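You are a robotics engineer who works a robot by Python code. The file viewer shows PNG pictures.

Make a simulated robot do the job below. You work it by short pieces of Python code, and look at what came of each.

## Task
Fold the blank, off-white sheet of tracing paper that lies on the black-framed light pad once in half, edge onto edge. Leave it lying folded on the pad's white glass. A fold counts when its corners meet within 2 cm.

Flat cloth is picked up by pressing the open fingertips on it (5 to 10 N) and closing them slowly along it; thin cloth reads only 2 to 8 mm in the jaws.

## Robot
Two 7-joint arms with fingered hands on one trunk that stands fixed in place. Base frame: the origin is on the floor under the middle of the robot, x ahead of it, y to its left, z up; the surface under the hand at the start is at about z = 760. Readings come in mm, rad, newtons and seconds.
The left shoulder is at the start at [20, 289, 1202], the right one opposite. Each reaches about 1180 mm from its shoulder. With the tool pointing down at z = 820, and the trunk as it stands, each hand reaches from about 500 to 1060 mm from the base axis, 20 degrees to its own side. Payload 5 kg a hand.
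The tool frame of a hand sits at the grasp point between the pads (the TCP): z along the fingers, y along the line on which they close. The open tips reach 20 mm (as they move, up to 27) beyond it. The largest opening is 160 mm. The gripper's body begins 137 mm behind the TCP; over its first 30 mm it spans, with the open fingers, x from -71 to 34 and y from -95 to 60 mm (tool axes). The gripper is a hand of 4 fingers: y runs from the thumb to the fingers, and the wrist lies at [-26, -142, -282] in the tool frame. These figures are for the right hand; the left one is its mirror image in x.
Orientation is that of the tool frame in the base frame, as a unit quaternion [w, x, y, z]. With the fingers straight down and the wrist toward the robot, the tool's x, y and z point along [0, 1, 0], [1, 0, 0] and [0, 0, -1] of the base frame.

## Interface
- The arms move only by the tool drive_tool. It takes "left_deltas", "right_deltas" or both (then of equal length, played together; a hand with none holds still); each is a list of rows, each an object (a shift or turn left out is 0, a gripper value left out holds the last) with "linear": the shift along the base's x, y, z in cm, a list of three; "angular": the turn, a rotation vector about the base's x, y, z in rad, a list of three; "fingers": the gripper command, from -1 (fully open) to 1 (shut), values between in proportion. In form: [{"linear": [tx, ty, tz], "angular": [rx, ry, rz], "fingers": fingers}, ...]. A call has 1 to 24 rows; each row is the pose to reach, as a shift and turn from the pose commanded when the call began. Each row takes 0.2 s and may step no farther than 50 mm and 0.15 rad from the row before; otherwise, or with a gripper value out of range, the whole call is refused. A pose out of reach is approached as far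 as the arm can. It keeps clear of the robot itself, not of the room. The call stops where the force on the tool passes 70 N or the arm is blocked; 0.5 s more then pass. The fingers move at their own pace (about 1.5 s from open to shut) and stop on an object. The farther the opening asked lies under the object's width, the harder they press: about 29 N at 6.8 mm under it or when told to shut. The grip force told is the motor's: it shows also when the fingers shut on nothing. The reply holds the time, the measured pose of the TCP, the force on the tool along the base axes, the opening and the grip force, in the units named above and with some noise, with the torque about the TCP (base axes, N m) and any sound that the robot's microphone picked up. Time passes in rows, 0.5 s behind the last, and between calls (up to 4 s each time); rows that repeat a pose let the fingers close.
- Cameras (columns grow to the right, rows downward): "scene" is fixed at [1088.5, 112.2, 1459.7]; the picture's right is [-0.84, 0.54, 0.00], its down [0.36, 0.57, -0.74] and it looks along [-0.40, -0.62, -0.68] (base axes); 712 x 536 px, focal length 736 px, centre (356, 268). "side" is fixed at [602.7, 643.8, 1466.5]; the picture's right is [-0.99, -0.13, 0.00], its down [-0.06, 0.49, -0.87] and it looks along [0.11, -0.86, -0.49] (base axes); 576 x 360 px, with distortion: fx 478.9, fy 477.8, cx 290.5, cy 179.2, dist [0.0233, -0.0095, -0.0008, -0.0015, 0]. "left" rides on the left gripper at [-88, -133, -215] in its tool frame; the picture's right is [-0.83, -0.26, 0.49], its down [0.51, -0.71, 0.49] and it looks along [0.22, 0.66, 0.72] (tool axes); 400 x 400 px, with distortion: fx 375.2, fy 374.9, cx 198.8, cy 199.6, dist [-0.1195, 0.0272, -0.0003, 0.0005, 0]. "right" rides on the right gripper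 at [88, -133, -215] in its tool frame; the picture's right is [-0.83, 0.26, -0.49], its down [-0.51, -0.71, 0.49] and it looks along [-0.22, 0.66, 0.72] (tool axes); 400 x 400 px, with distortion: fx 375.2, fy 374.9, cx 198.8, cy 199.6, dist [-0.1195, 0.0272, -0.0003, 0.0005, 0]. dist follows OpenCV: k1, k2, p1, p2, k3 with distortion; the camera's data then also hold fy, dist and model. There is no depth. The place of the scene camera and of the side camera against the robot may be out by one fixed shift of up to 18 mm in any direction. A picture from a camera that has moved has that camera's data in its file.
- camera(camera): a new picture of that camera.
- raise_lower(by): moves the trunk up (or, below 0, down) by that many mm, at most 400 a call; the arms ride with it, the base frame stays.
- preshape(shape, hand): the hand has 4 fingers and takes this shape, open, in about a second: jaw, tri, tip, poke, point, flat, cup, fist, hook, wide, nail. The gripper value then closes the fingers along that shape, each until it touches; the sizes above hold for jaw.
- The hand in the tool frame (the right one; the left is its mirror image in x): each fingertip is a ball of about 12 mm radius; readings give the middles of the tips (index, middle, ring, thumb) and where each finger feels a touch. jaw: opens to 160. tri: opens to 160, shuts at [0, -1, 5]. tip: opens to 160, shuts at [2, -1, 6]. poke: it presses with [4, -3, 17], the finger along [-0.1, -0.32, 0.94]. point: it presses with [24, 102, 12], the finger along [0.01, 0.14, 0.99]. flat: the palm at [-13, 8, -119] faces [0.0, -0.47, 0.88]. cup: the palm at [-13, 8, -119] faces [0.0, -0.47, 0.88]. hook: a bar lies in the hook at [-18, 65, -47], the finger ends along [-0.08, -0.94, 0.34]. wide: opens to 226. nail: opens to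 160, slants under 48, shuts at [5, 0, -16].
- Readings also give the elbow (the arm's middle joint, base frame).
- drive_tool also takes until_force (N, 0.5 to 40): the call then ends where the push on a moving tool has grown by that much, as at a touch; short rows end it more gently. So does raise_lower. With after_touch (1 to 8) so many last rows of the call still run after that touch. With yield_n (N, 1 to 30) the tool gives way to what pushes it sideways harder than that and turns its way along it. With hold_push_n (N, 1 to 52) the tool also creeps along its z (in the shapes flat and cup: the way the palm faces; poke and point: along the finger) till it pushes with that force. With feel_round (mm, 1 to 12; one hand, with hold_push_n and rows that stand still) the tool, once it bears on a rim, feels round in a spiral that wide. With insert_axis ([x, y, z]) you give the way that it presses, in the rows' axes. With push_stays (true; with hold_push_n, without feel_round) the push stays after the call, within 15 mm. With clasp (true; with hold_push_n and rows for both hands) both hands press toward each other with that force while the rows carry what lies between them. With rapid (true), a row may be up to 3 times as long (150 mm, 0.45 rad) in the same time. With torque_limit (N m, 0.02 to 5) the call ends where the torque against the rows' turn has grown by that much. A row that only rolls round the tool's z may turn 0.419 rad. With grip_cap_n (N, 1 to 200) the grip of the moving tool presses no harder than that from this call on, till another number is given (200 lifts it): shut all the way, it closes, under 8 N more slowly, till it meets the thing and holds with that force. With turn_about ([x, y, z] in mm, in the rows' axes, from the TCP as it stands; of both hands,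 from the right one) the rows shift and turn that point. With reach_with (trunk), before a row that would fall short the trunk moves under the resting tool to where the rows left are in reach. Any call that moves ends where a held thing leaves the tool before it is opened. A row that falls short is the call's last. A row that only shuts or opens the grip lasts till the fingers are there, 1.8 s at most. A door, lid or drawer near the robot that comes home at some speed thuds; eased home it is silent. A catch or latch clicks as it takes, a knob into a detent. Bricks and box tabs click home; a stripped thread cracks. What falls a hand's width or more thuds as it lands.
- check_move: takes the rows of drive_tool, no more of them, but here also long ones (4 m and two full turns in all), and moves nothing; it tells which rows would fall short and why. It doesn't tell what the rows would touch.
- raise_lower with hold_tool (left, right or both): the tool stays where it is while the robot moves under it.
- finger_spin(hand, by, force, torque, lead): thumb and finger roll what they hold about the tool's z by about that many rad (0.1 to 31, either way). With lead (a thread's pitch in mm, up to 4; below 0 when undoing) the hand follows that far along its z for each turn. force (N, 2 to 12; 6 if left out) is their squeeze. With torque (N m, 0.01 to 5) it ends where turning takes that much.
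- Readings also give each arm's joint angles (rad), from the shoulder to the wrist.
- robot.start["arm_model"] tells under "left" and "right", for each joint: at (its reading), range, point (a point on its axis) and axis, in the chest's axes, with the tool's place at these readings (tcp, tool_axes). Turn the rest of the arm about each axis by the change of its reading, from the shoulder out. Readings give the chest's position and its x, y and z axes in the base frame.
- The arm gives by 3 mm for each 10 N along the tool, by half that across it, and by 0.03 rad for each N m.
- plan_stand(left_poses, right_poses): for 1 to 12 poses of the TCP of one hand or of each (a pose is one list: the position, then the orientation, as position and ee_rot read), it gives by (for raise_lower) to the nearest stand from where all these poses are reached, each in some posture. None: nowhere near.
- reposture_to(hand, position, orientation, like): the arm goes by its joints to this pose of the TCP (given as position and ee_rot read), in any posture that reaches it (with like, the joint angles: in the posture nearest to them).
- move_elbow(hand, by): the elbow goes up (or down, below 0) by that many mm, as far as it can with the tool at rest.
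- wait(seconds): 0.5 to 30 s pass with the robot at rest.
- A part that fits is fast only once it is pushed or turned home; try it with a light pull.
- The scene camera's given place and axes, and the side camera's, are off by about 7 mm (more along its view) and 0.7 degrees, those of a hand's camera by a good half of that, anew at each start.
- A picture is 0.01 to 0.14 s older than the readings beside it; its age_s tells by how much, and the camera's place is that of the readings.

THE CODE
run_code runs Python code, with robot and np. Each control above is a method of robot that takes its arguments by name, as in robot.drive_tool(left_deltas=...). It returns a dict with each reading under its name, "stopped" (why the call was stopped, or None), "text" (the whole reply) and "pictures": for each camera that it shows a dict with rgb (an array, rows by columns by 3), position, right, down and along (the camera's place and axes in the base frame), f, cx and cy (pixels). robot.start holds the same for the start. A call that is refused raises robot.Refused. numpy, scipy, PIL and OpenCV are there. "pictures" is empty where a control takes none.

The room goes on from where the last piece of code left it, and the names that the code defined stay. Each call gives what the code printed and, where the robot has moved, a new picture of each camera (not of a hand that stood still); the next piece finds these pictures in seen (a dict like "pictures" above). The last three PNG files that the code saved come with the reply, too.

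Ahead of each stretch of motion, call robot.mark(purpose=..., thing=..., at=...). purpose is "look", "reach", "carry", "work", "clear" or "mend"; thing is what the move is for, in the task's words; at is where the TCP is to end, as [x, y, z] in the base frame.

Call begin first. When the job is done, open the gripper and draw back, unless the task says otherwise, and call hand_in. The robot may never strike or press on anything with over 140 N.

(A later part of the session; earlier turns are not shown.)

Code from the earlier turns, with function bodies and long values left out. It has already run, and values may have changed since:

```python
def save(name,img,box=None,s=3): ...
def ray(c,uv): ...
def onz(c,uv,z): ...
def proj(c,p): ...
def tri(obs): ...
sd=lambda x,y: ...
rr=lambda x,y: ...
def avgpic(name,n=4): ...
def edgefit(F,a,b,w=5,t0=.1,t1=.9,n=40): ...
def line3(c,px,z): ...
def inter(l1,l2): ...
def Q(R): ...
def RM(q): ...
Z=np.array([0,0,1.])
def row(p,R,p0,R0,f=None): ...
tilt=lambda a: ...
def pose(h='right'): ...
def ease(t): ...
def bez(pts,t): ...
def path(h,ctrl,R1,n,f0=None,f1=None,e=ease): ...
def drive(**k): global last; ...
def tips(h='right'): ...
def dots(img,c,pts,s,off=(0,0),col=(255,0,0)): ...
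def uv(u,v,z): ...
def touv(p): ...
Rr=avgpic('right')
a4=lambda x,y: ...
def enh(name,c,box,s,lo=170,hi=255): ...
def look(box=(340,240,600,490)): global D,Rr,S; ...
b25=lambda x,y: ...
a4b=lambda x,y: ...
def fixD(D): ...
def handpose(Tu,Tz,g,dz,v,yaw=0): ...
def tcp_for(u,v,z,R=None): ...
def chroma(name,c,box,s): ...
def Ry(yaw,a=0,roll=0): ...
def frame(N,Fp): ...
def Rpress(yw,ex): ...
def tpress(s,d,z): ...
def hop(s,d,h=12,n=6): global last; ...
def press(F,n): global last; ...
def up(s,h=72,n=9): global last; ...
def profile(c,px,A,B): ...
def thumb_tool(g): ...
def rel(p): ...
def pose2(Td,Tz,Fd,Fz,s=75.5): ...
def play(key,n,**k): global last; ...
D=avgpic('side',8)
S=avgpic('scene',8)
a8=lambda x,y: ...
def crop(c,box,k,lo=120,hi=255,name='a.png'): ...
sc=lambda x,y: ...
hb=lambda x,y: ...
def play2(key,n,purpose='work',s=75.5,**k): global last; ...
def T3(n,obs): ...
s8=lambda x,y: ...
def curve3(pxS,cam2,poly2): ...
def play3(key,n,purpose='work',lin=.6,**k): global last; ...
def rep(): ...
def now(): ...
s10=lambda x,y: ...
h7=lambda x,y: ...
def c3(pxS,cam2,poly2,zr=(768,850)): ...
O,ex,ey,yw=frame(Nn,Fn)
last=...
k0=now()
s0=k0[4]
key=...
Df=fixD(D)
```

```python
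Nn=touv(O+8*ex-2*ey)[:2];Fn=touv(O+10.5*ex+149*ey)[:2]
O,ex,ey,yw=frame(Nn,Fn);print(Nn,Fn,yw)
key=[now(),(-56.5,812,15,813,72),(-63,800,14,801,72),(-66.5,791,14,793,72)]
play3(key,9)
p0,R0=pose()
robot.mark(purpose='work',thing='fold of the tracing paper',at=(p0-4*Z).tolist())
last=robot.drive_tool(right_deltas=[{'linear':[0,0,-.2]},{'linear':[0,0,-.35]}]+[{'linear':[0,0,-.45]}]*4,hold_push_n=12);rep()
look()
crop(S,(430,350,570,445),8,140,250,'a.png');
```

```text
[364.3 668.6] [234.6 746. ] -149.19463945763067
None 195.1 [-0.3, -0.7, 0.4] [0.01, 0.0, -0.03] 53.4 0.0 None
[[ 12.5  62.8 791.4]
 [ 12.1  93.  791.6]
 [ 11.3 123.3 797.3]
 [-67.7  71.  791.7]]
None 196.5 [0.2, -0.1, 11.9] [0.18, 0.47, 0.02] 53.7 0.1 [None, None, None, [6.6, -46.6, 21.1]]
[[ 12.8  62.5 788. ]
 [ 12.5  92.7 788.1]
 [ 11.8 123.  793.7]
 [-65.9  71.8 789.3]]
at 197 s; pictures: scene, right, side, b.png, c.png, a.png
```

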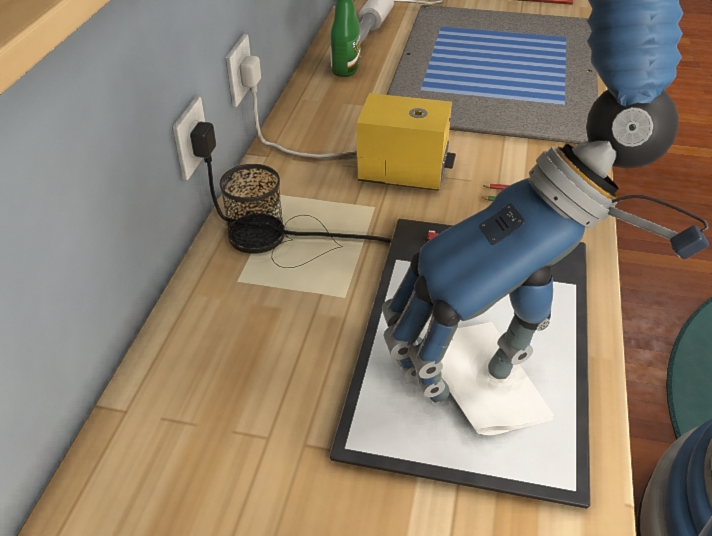

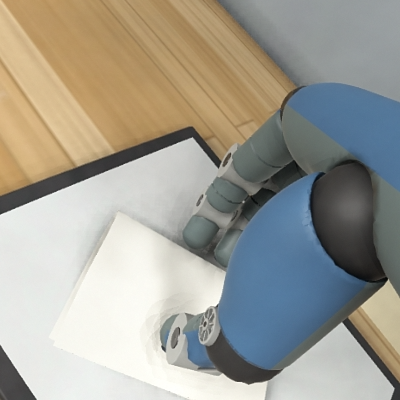

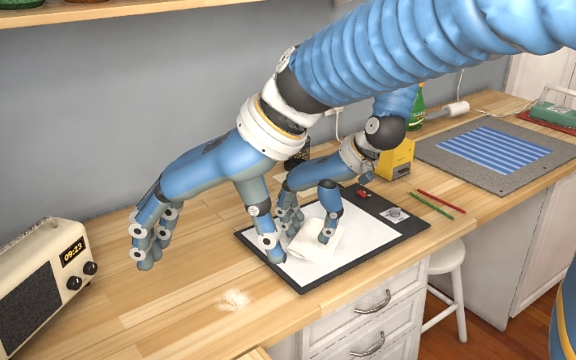

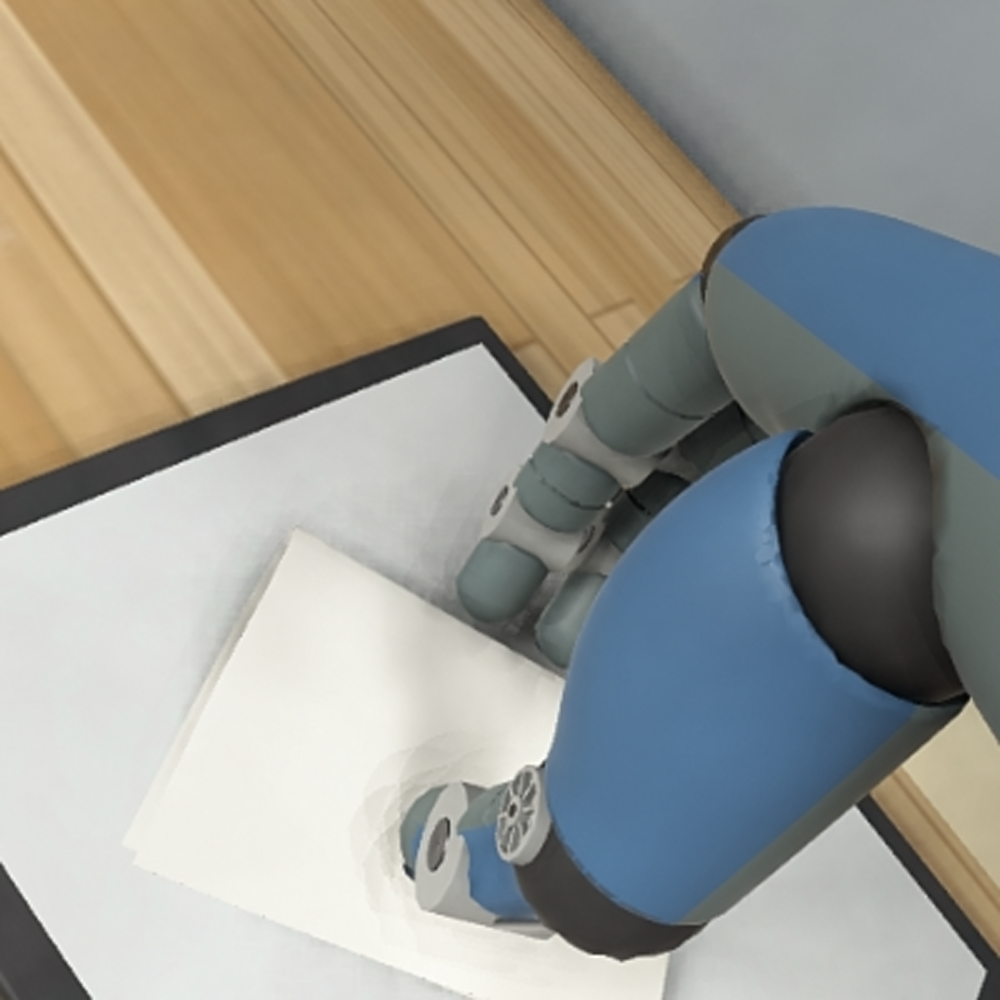

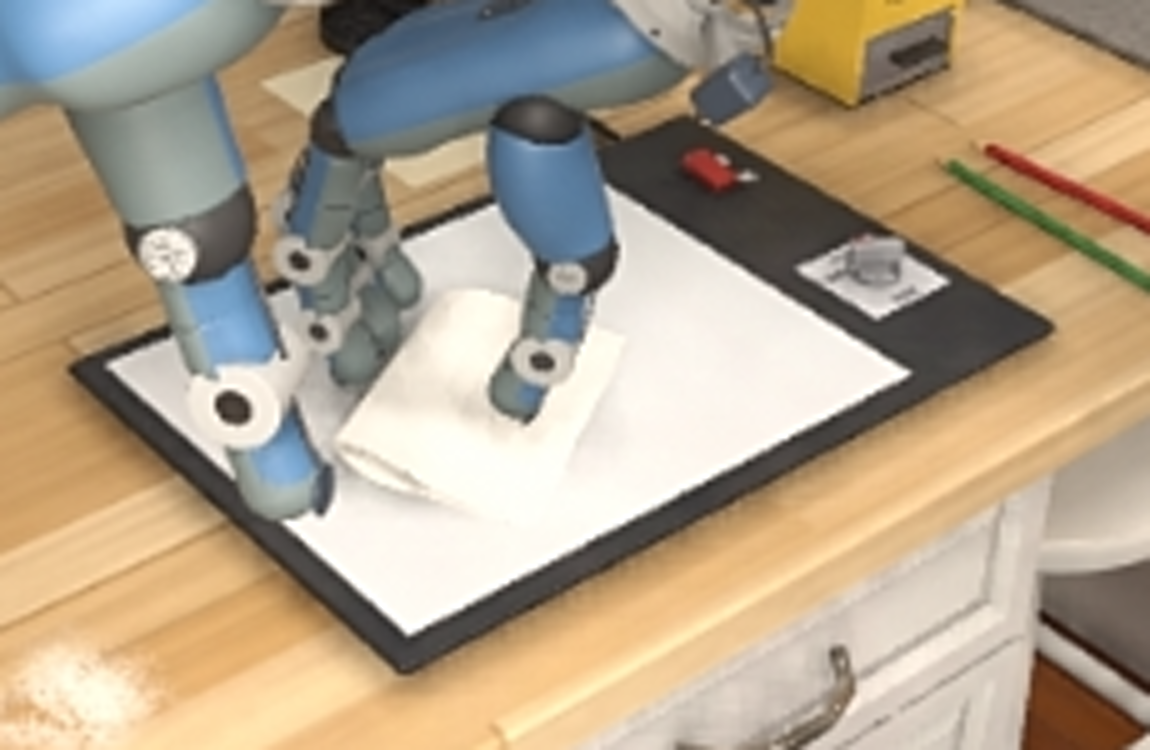

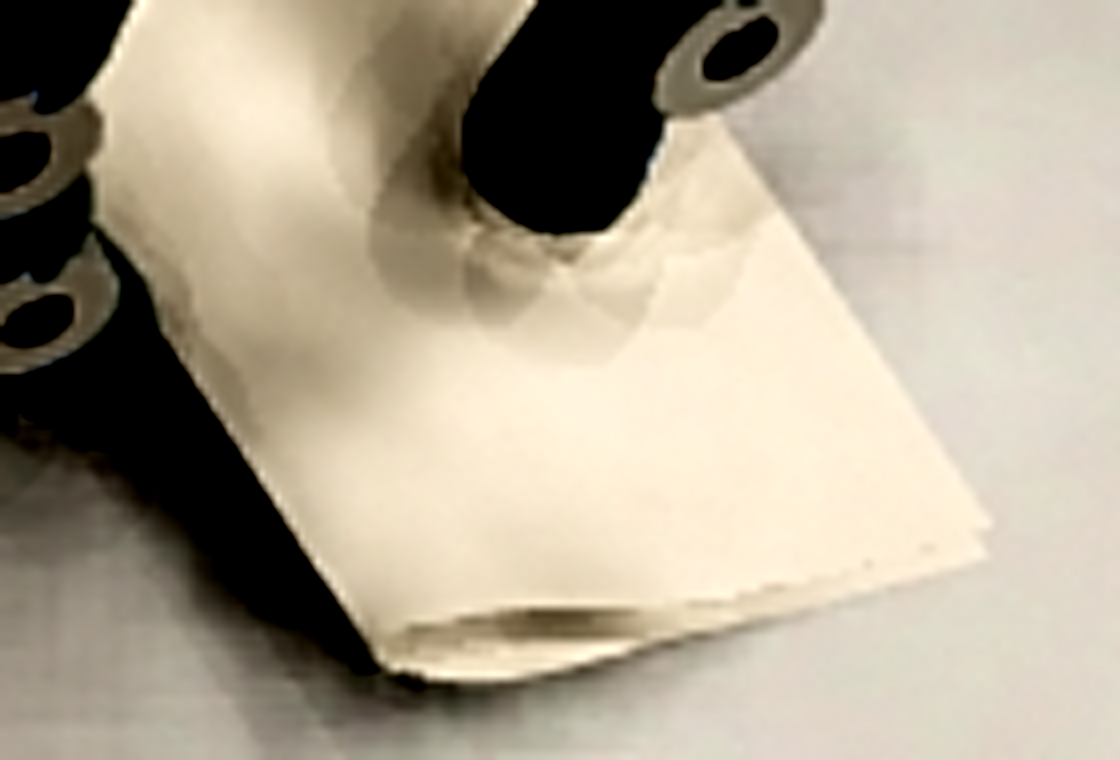

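```python
s8=lambda x,y:(430+(x+.5)/8-.5,350+(y+.5)/8-.5)
Df=fixD(D)
fN=T3('foldN',[(S,s8(374,658)),(Rr,b25(294,528)),(Df,sd(334,444))])
print('topN',rel(onz(S,s8(993,524),775)),rel(onz(Rr,b25(133,863),775)),'botN',rel(onz(S,s8(989,554),773)),rel(onz(Rr,b25(122,843),773)))
print(c3([s8(374,658),s8(300,545),s8(230,437),s8(163,333)],Rr,[b25(294,528),b25(380,574),b25(470,625),b25(563,679)],(770,805)))
for z in (778,782,786):print(z,rel(onz(Rr,b25(470,625),z)),rel(onz(Rr,b25(563,679),z)))
T=tips();print(proj(Rr,T)*2.5)
crop(Rr,(150,190,250,290),10,30,255,'b.png');
```

```text
foldN [ -5.6  -1.2 789.8] [0.6 0.5 0.8]
topN [[-103.9   -0.   775. ]] [[-100.9   -0.3  775. ]] botN [[-101.8   -3.2  773. ]] [[-97.2  -4.4 773. ]]
[[ -5.5  -1.3 789. ]
 [ -4.5  19.9 787.2]
 [ -3.6  41.  785.5]
 [ -3.   62.4 783.3]]
778 [[  1.1  60.5 778. ]] [[ -0.9  95.3 778. ]]
782 [[ -1.8  59.1 782. ]] [[ -3.7  93.3 782. ]]
786 [[ -4.7  57.7 786. ]] [[ -6.6  91.3 786. ]]
[[498.8 582.9]
 [579.6 627.1]
 [666.9 663.2]
 [466.  831.7]]
at 197 s; pictures: b.png
```

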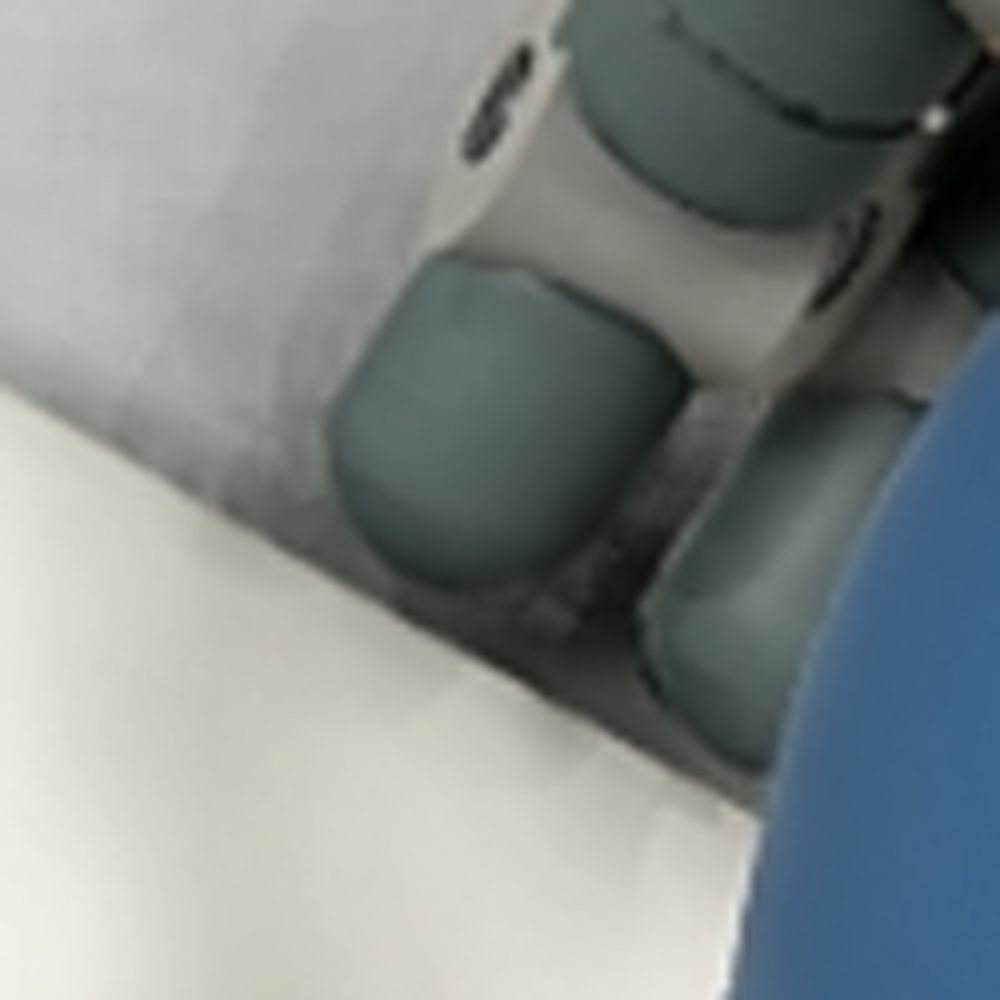

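```python
k0=now();print(k0);s0=k0[4];Td,Tz=k0[0],k0[1]
key=[k0,(Td+.2,Tz,8.2,786.8,s0),(Td,Tz,6.2,788.6,s0),(Td-1,Tz+.2,3.8,793,s0),(Td-2.3,Tz+.5,-1,798.3,s0)]
play3(key,18,hold_push_n=12,lin=.9)
look()
crop(S,(430,350,570,445),8,140,250,'a.png');
```

```text
(np.float64(-65.90096418575551), np.float64(789.3450325091936), np.float64(12.679547424194421), np.float64(788.0551664664741), np.float64(69.4753989942396))
None 200.8 [-1.9, -0.4, 13.8] [0.17, 0.48, 0.03] 40.3 1.7 [None, None, None, [5.0, -35.9, 19.4]]
[[ -5.1  61.8 797.4]
 [ -6.3  91.6 796.8]
 [-11.1 121.1 800.3]
 [-66.9  71.5 789.4]]
at 201 s; pictures: scene, right, side, b.png, c.png, a.png
```

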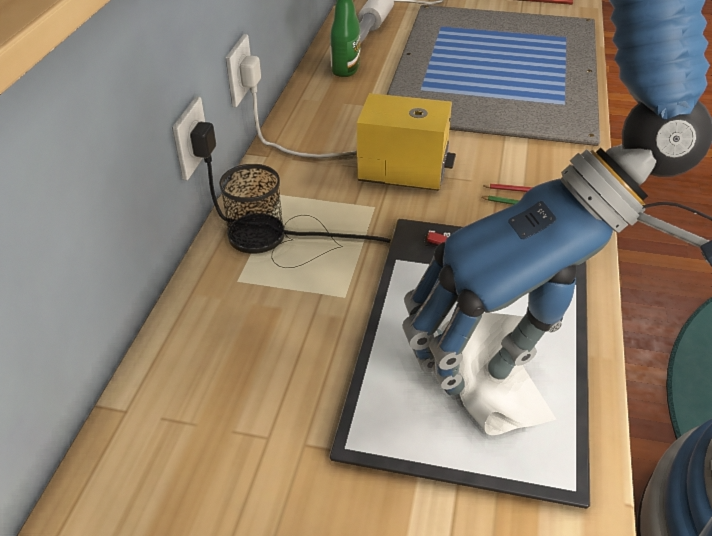

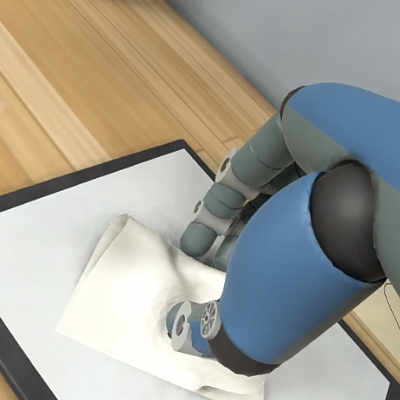

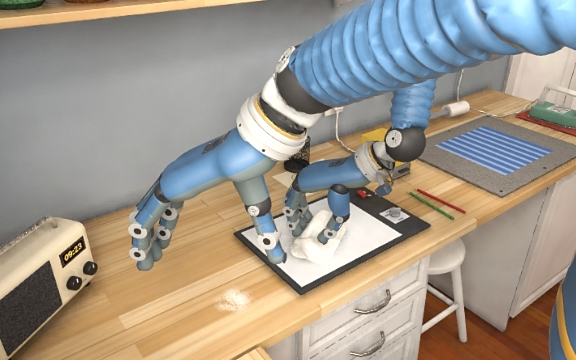

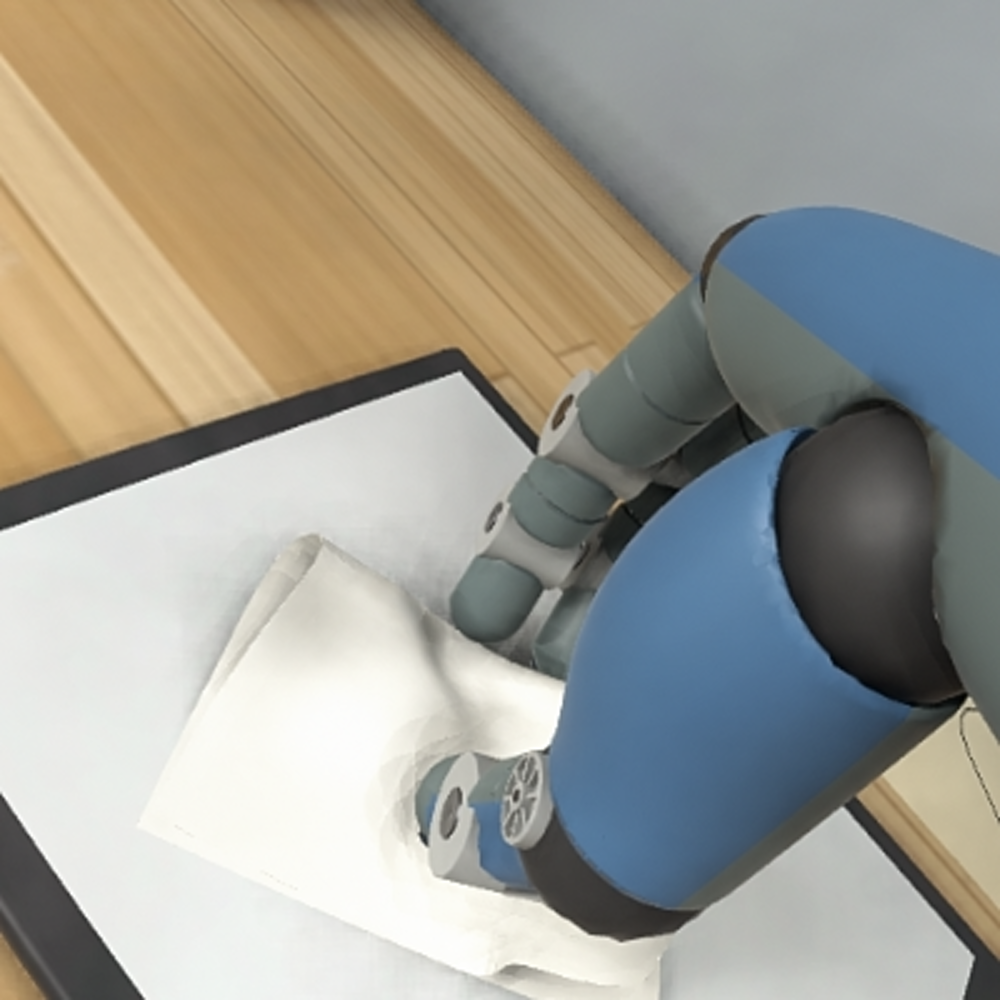

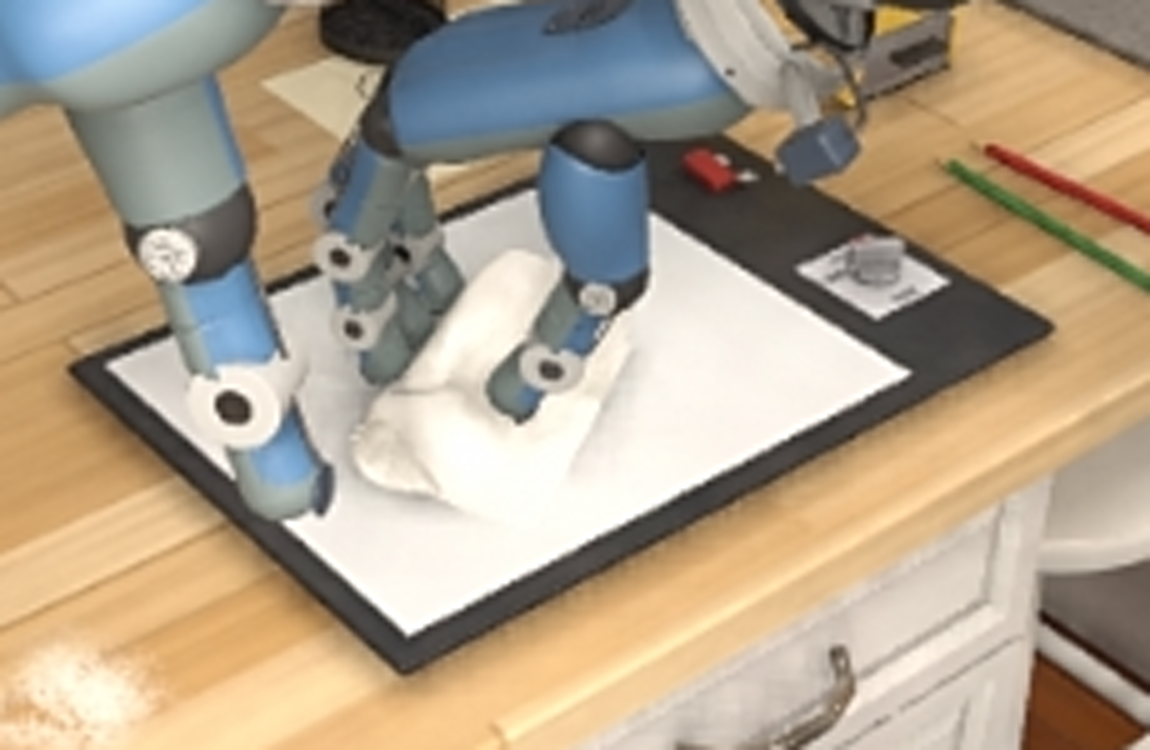

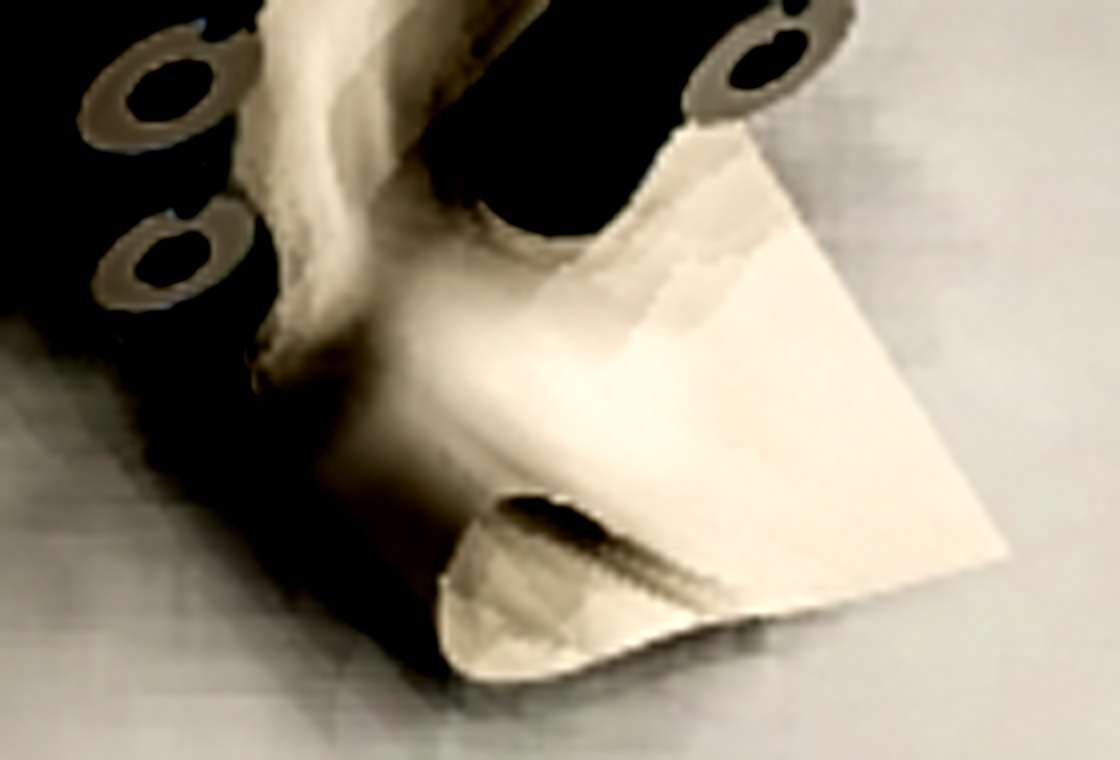

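```python
crop(S,(410,295,570,445),7,110,250,'a.png');
crop(D,(282,200,357,275),13,130,255,'b.png');
crop(Rr,(45,200,280,400),5,120,255,'c.png');
print(last['right_fingertips'],last['right_finger_gap'])
```

```text
[[10.9, 30.5, 5.4], [-18.9, 30.3, 5.9], [-48.5, 27.1, 1.6], [-0.9, -31.4, 4.0]] 40.3
at 201 s; pictures: a.png, b.png, c.png
```

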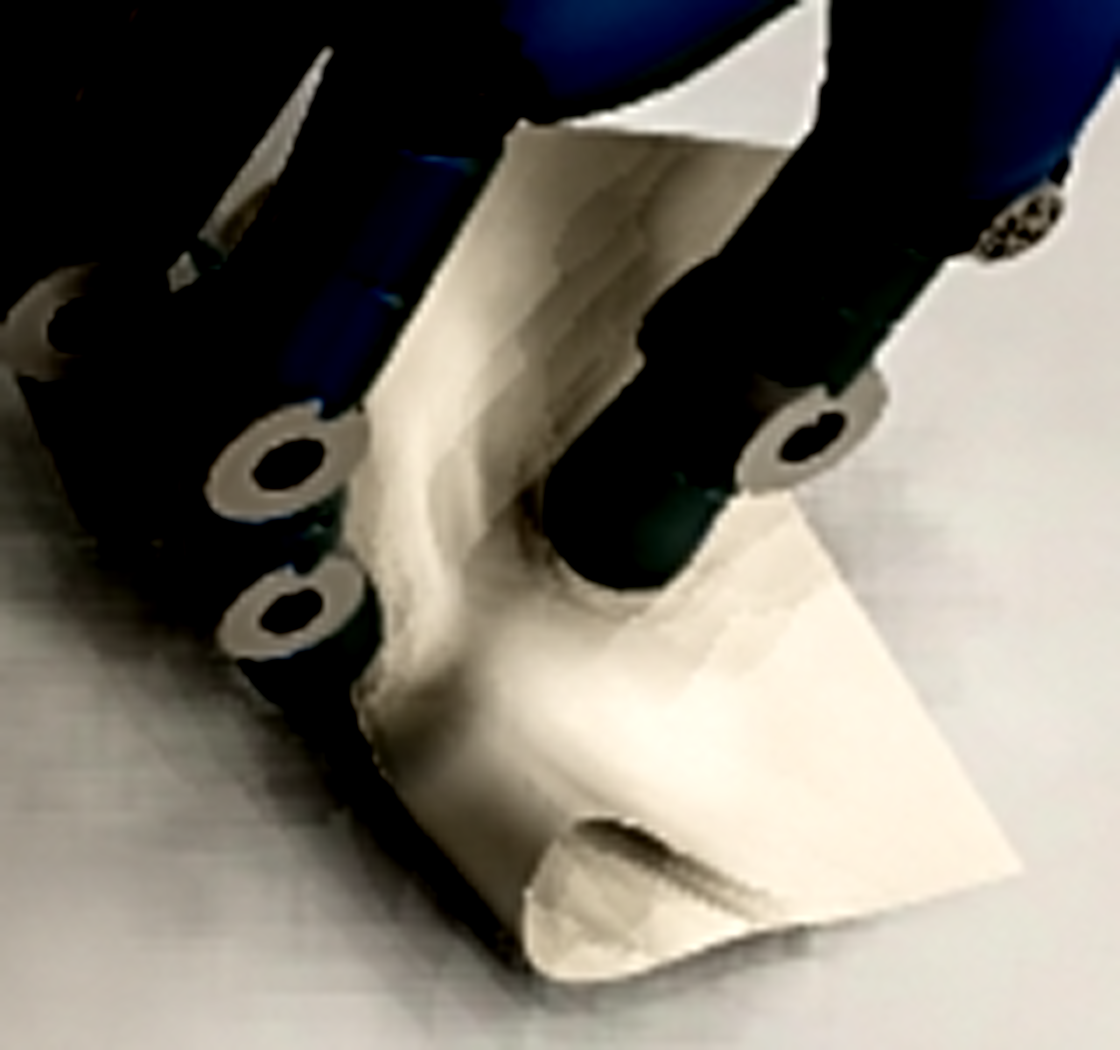

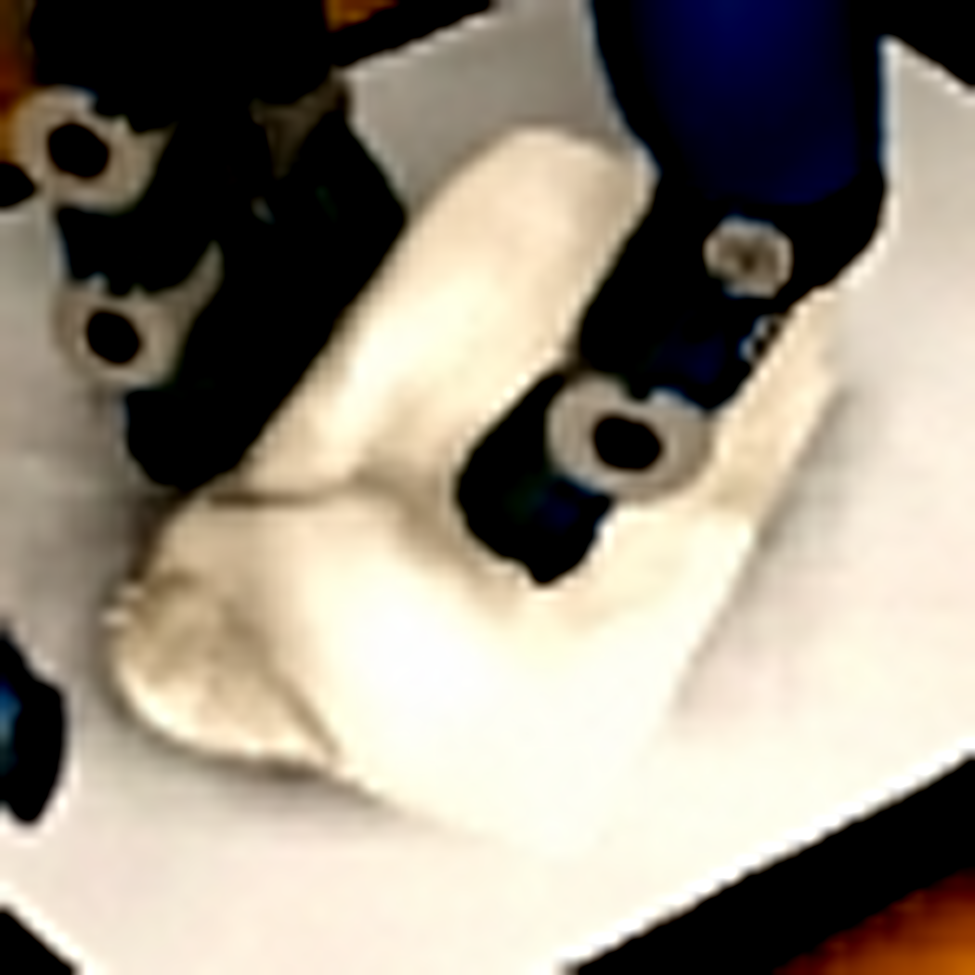

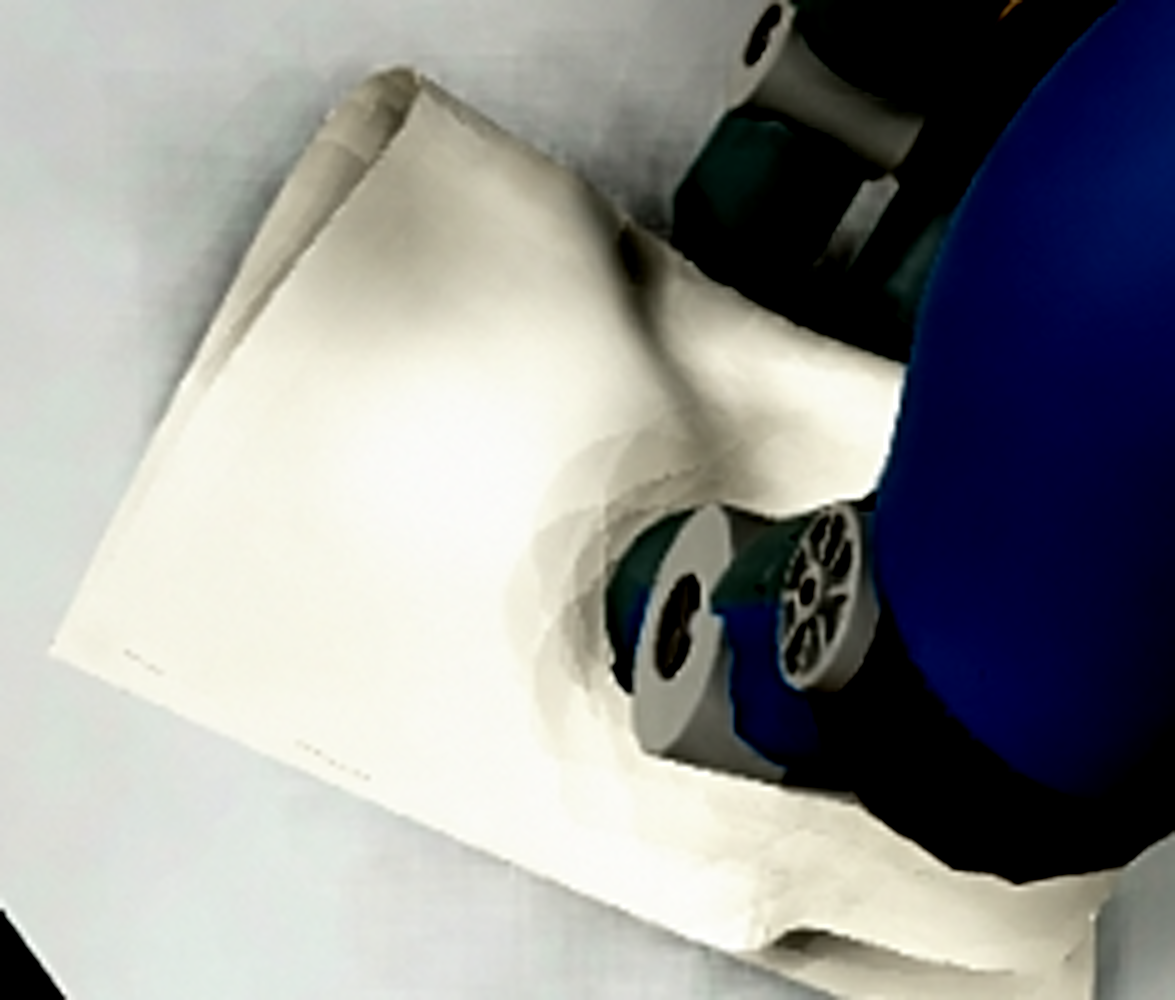

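```python
s7=lambda x,y:(410+(x+.5)/7-.5,295+(y+.5)/7-.5)
h5=lambda x,y:(45+(x+.5)/5-.5,200+(y+.5)/5-.5)
d13=lambda x,y:(282+(x+.5)/13-.5,200+(y+.5)/13-.5)
Df=fixD(D)
bot=[s7(*q) for q in [(1024,869),(900,905),(800,925),(740,937),(660,964),(585,981),(540,968),(525,920)]]
top=[s7(*q) for q in [(530,880),(560,835),(600,818),(650,832),(720,878),(780,915)]]
print(c3(bot,Rr,[h5(*q) for q in [(50,653),(180,390),(270,215),(330,118),(370,75),(400,66)]],(768,800)).T)
print(c3(top,Rr,[h5(*q) for q in [(410,68),(420,88),(395,135),(300,255),(215,365),(150,480)]],(770,820)).T)
T3('B',[(S,s7(600,818)),(Df,d13(180,575))]);T3('A',[(S,s7(525,905)),(Df,d13(108,640))])
T3('kink',[(S,s7(357,705)),(Rr,h5(624,217))]);
```

```text
[[-103.2  -82.3  -64.   -53.3  -39.7  -26.9  -18.5  -15.6]
 [  -5.7   -3.9   -3.9   -3.7   -3.2   -2.5   -1.9    0.3]
 [ 775.8  773.   775.8  777.   775.2  775.5  782.   793. ]]
[[-19.3 -23.1 -28.2 -37.6 -50.3 -61.6]
 [  6.4   6.4   4.2   3.9   0.8  -1.5]
 [793.8 803.8 808.8 801.5 788.  776.2]]
B [-27.2   2.7 808.6] [1.5 1.5]
A [-15.2   0.3 793.4] [2.2 2.2]
kink [-10.5  46.3 787.6] [3.3 3.3]
at 201 s; pictures: none, as the robot has not moved
```

```python
k0=now();print(k0);s0=k0[4];Td,Tz=k0[0],k0[1]
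key=[k0,(Td,Tz+1.5,5,801,s0),(Td+1,803,12,812,s0),(-56,835,14,840,s0),(-42,872,20,874,s0)]
play3(key,13,purpose='clear')
look()
```

```text
(np.float64(-66.90544394277208), np.float64(789.3813956861156), np.float64(-5.709740795172779), np.float64(797.100123775374), np.float64(69.18301442479084))
None 204.1 [0.0, -0.4, 0.8] [0.06, 0.0, 0.01] 37.4 0.0 None
[[ 19.8  60.1 869.2]
 [ 19.7  89.8 869. ]
 [ 19.4 120.8 874.2]
 [-40.   68.7 866.3]]
at 204 s; pictures: scene, right, side, a.png, b.png, c.png
```

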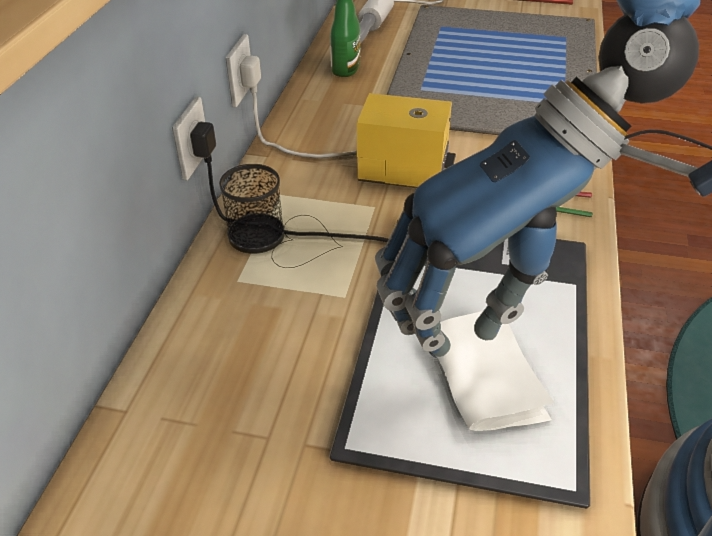

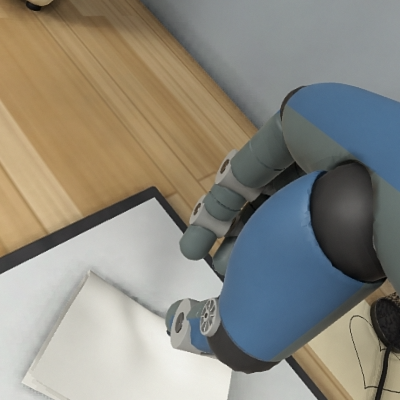

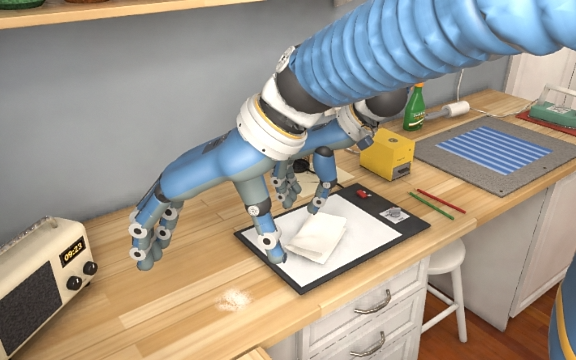

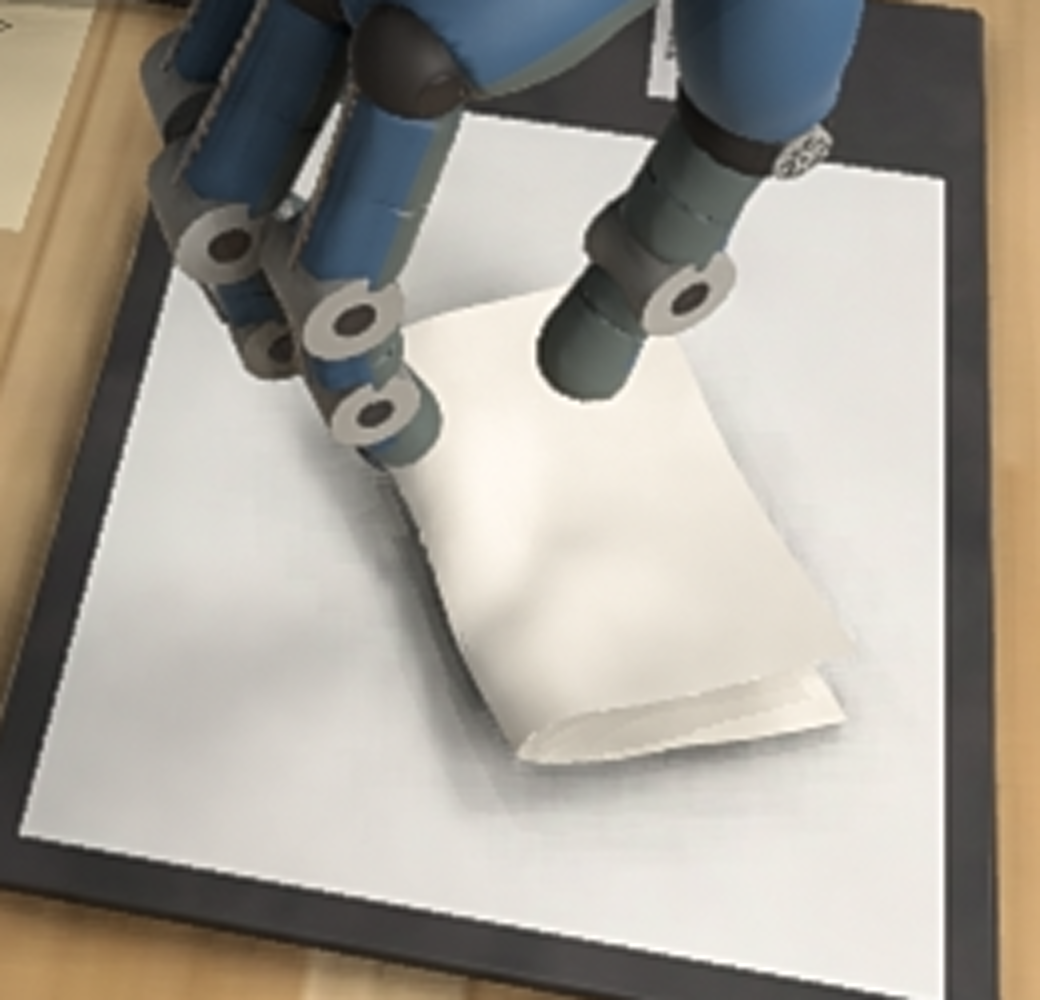

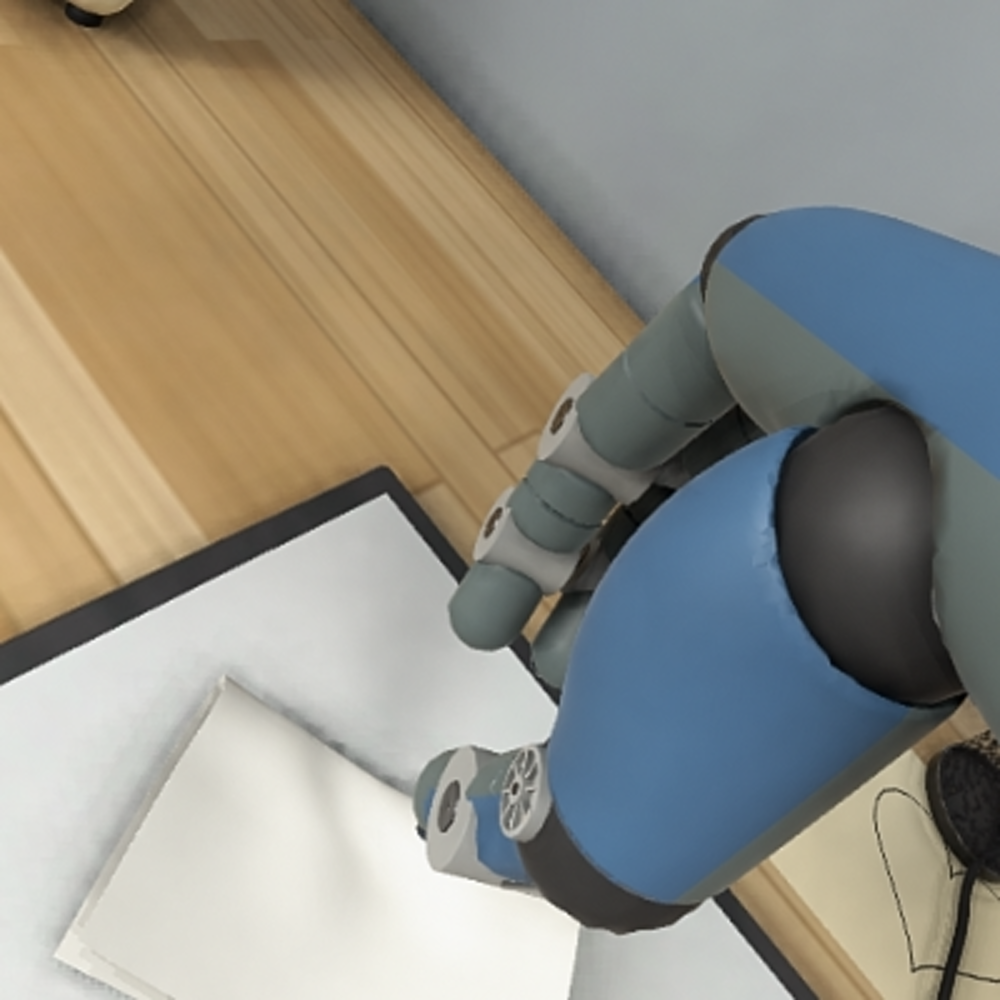

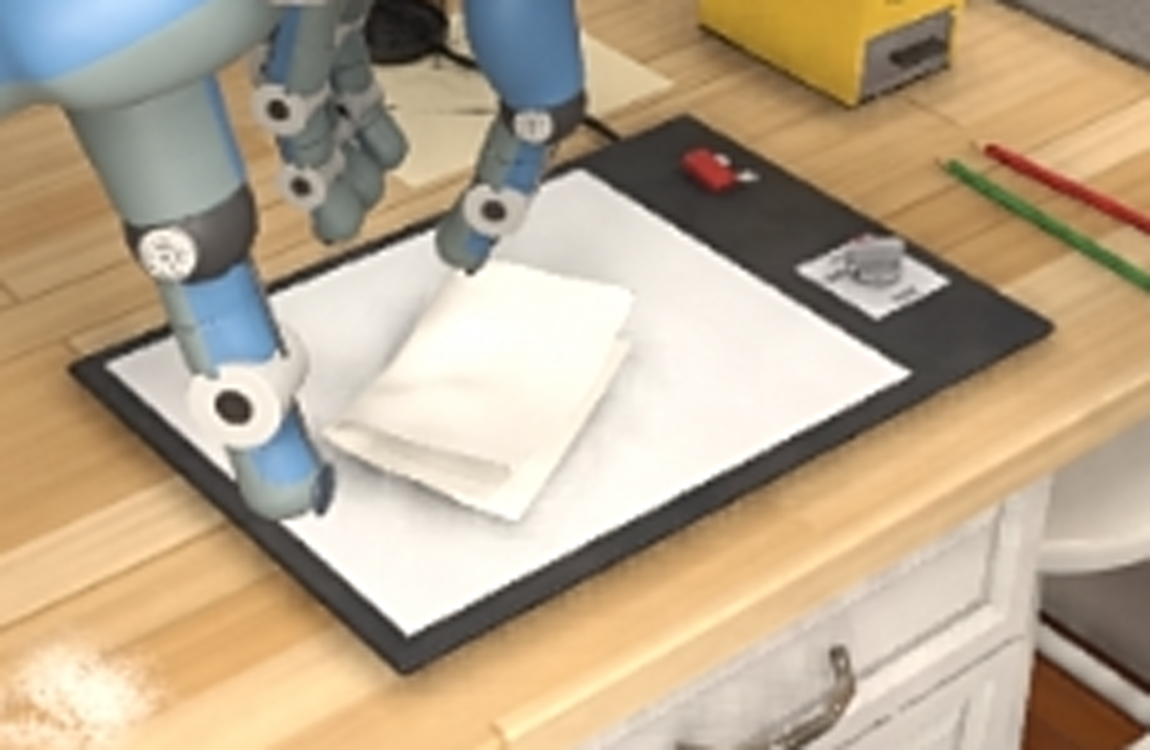

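```python
S=avgpic('scene',8);D=avgpic('side',10);Rr=avgpic('right',8);Df=fixD(D)
crop(S,(455,365,565,445),10,150,250,'a.png');
crop(D,(280,205,355,270),14,185,255,'b.png');
crop(Rr,(15,260,245,400),5,160,250,'c.png');
```

```text
at 204 s; pictures: a.png, b.png, c.png
```

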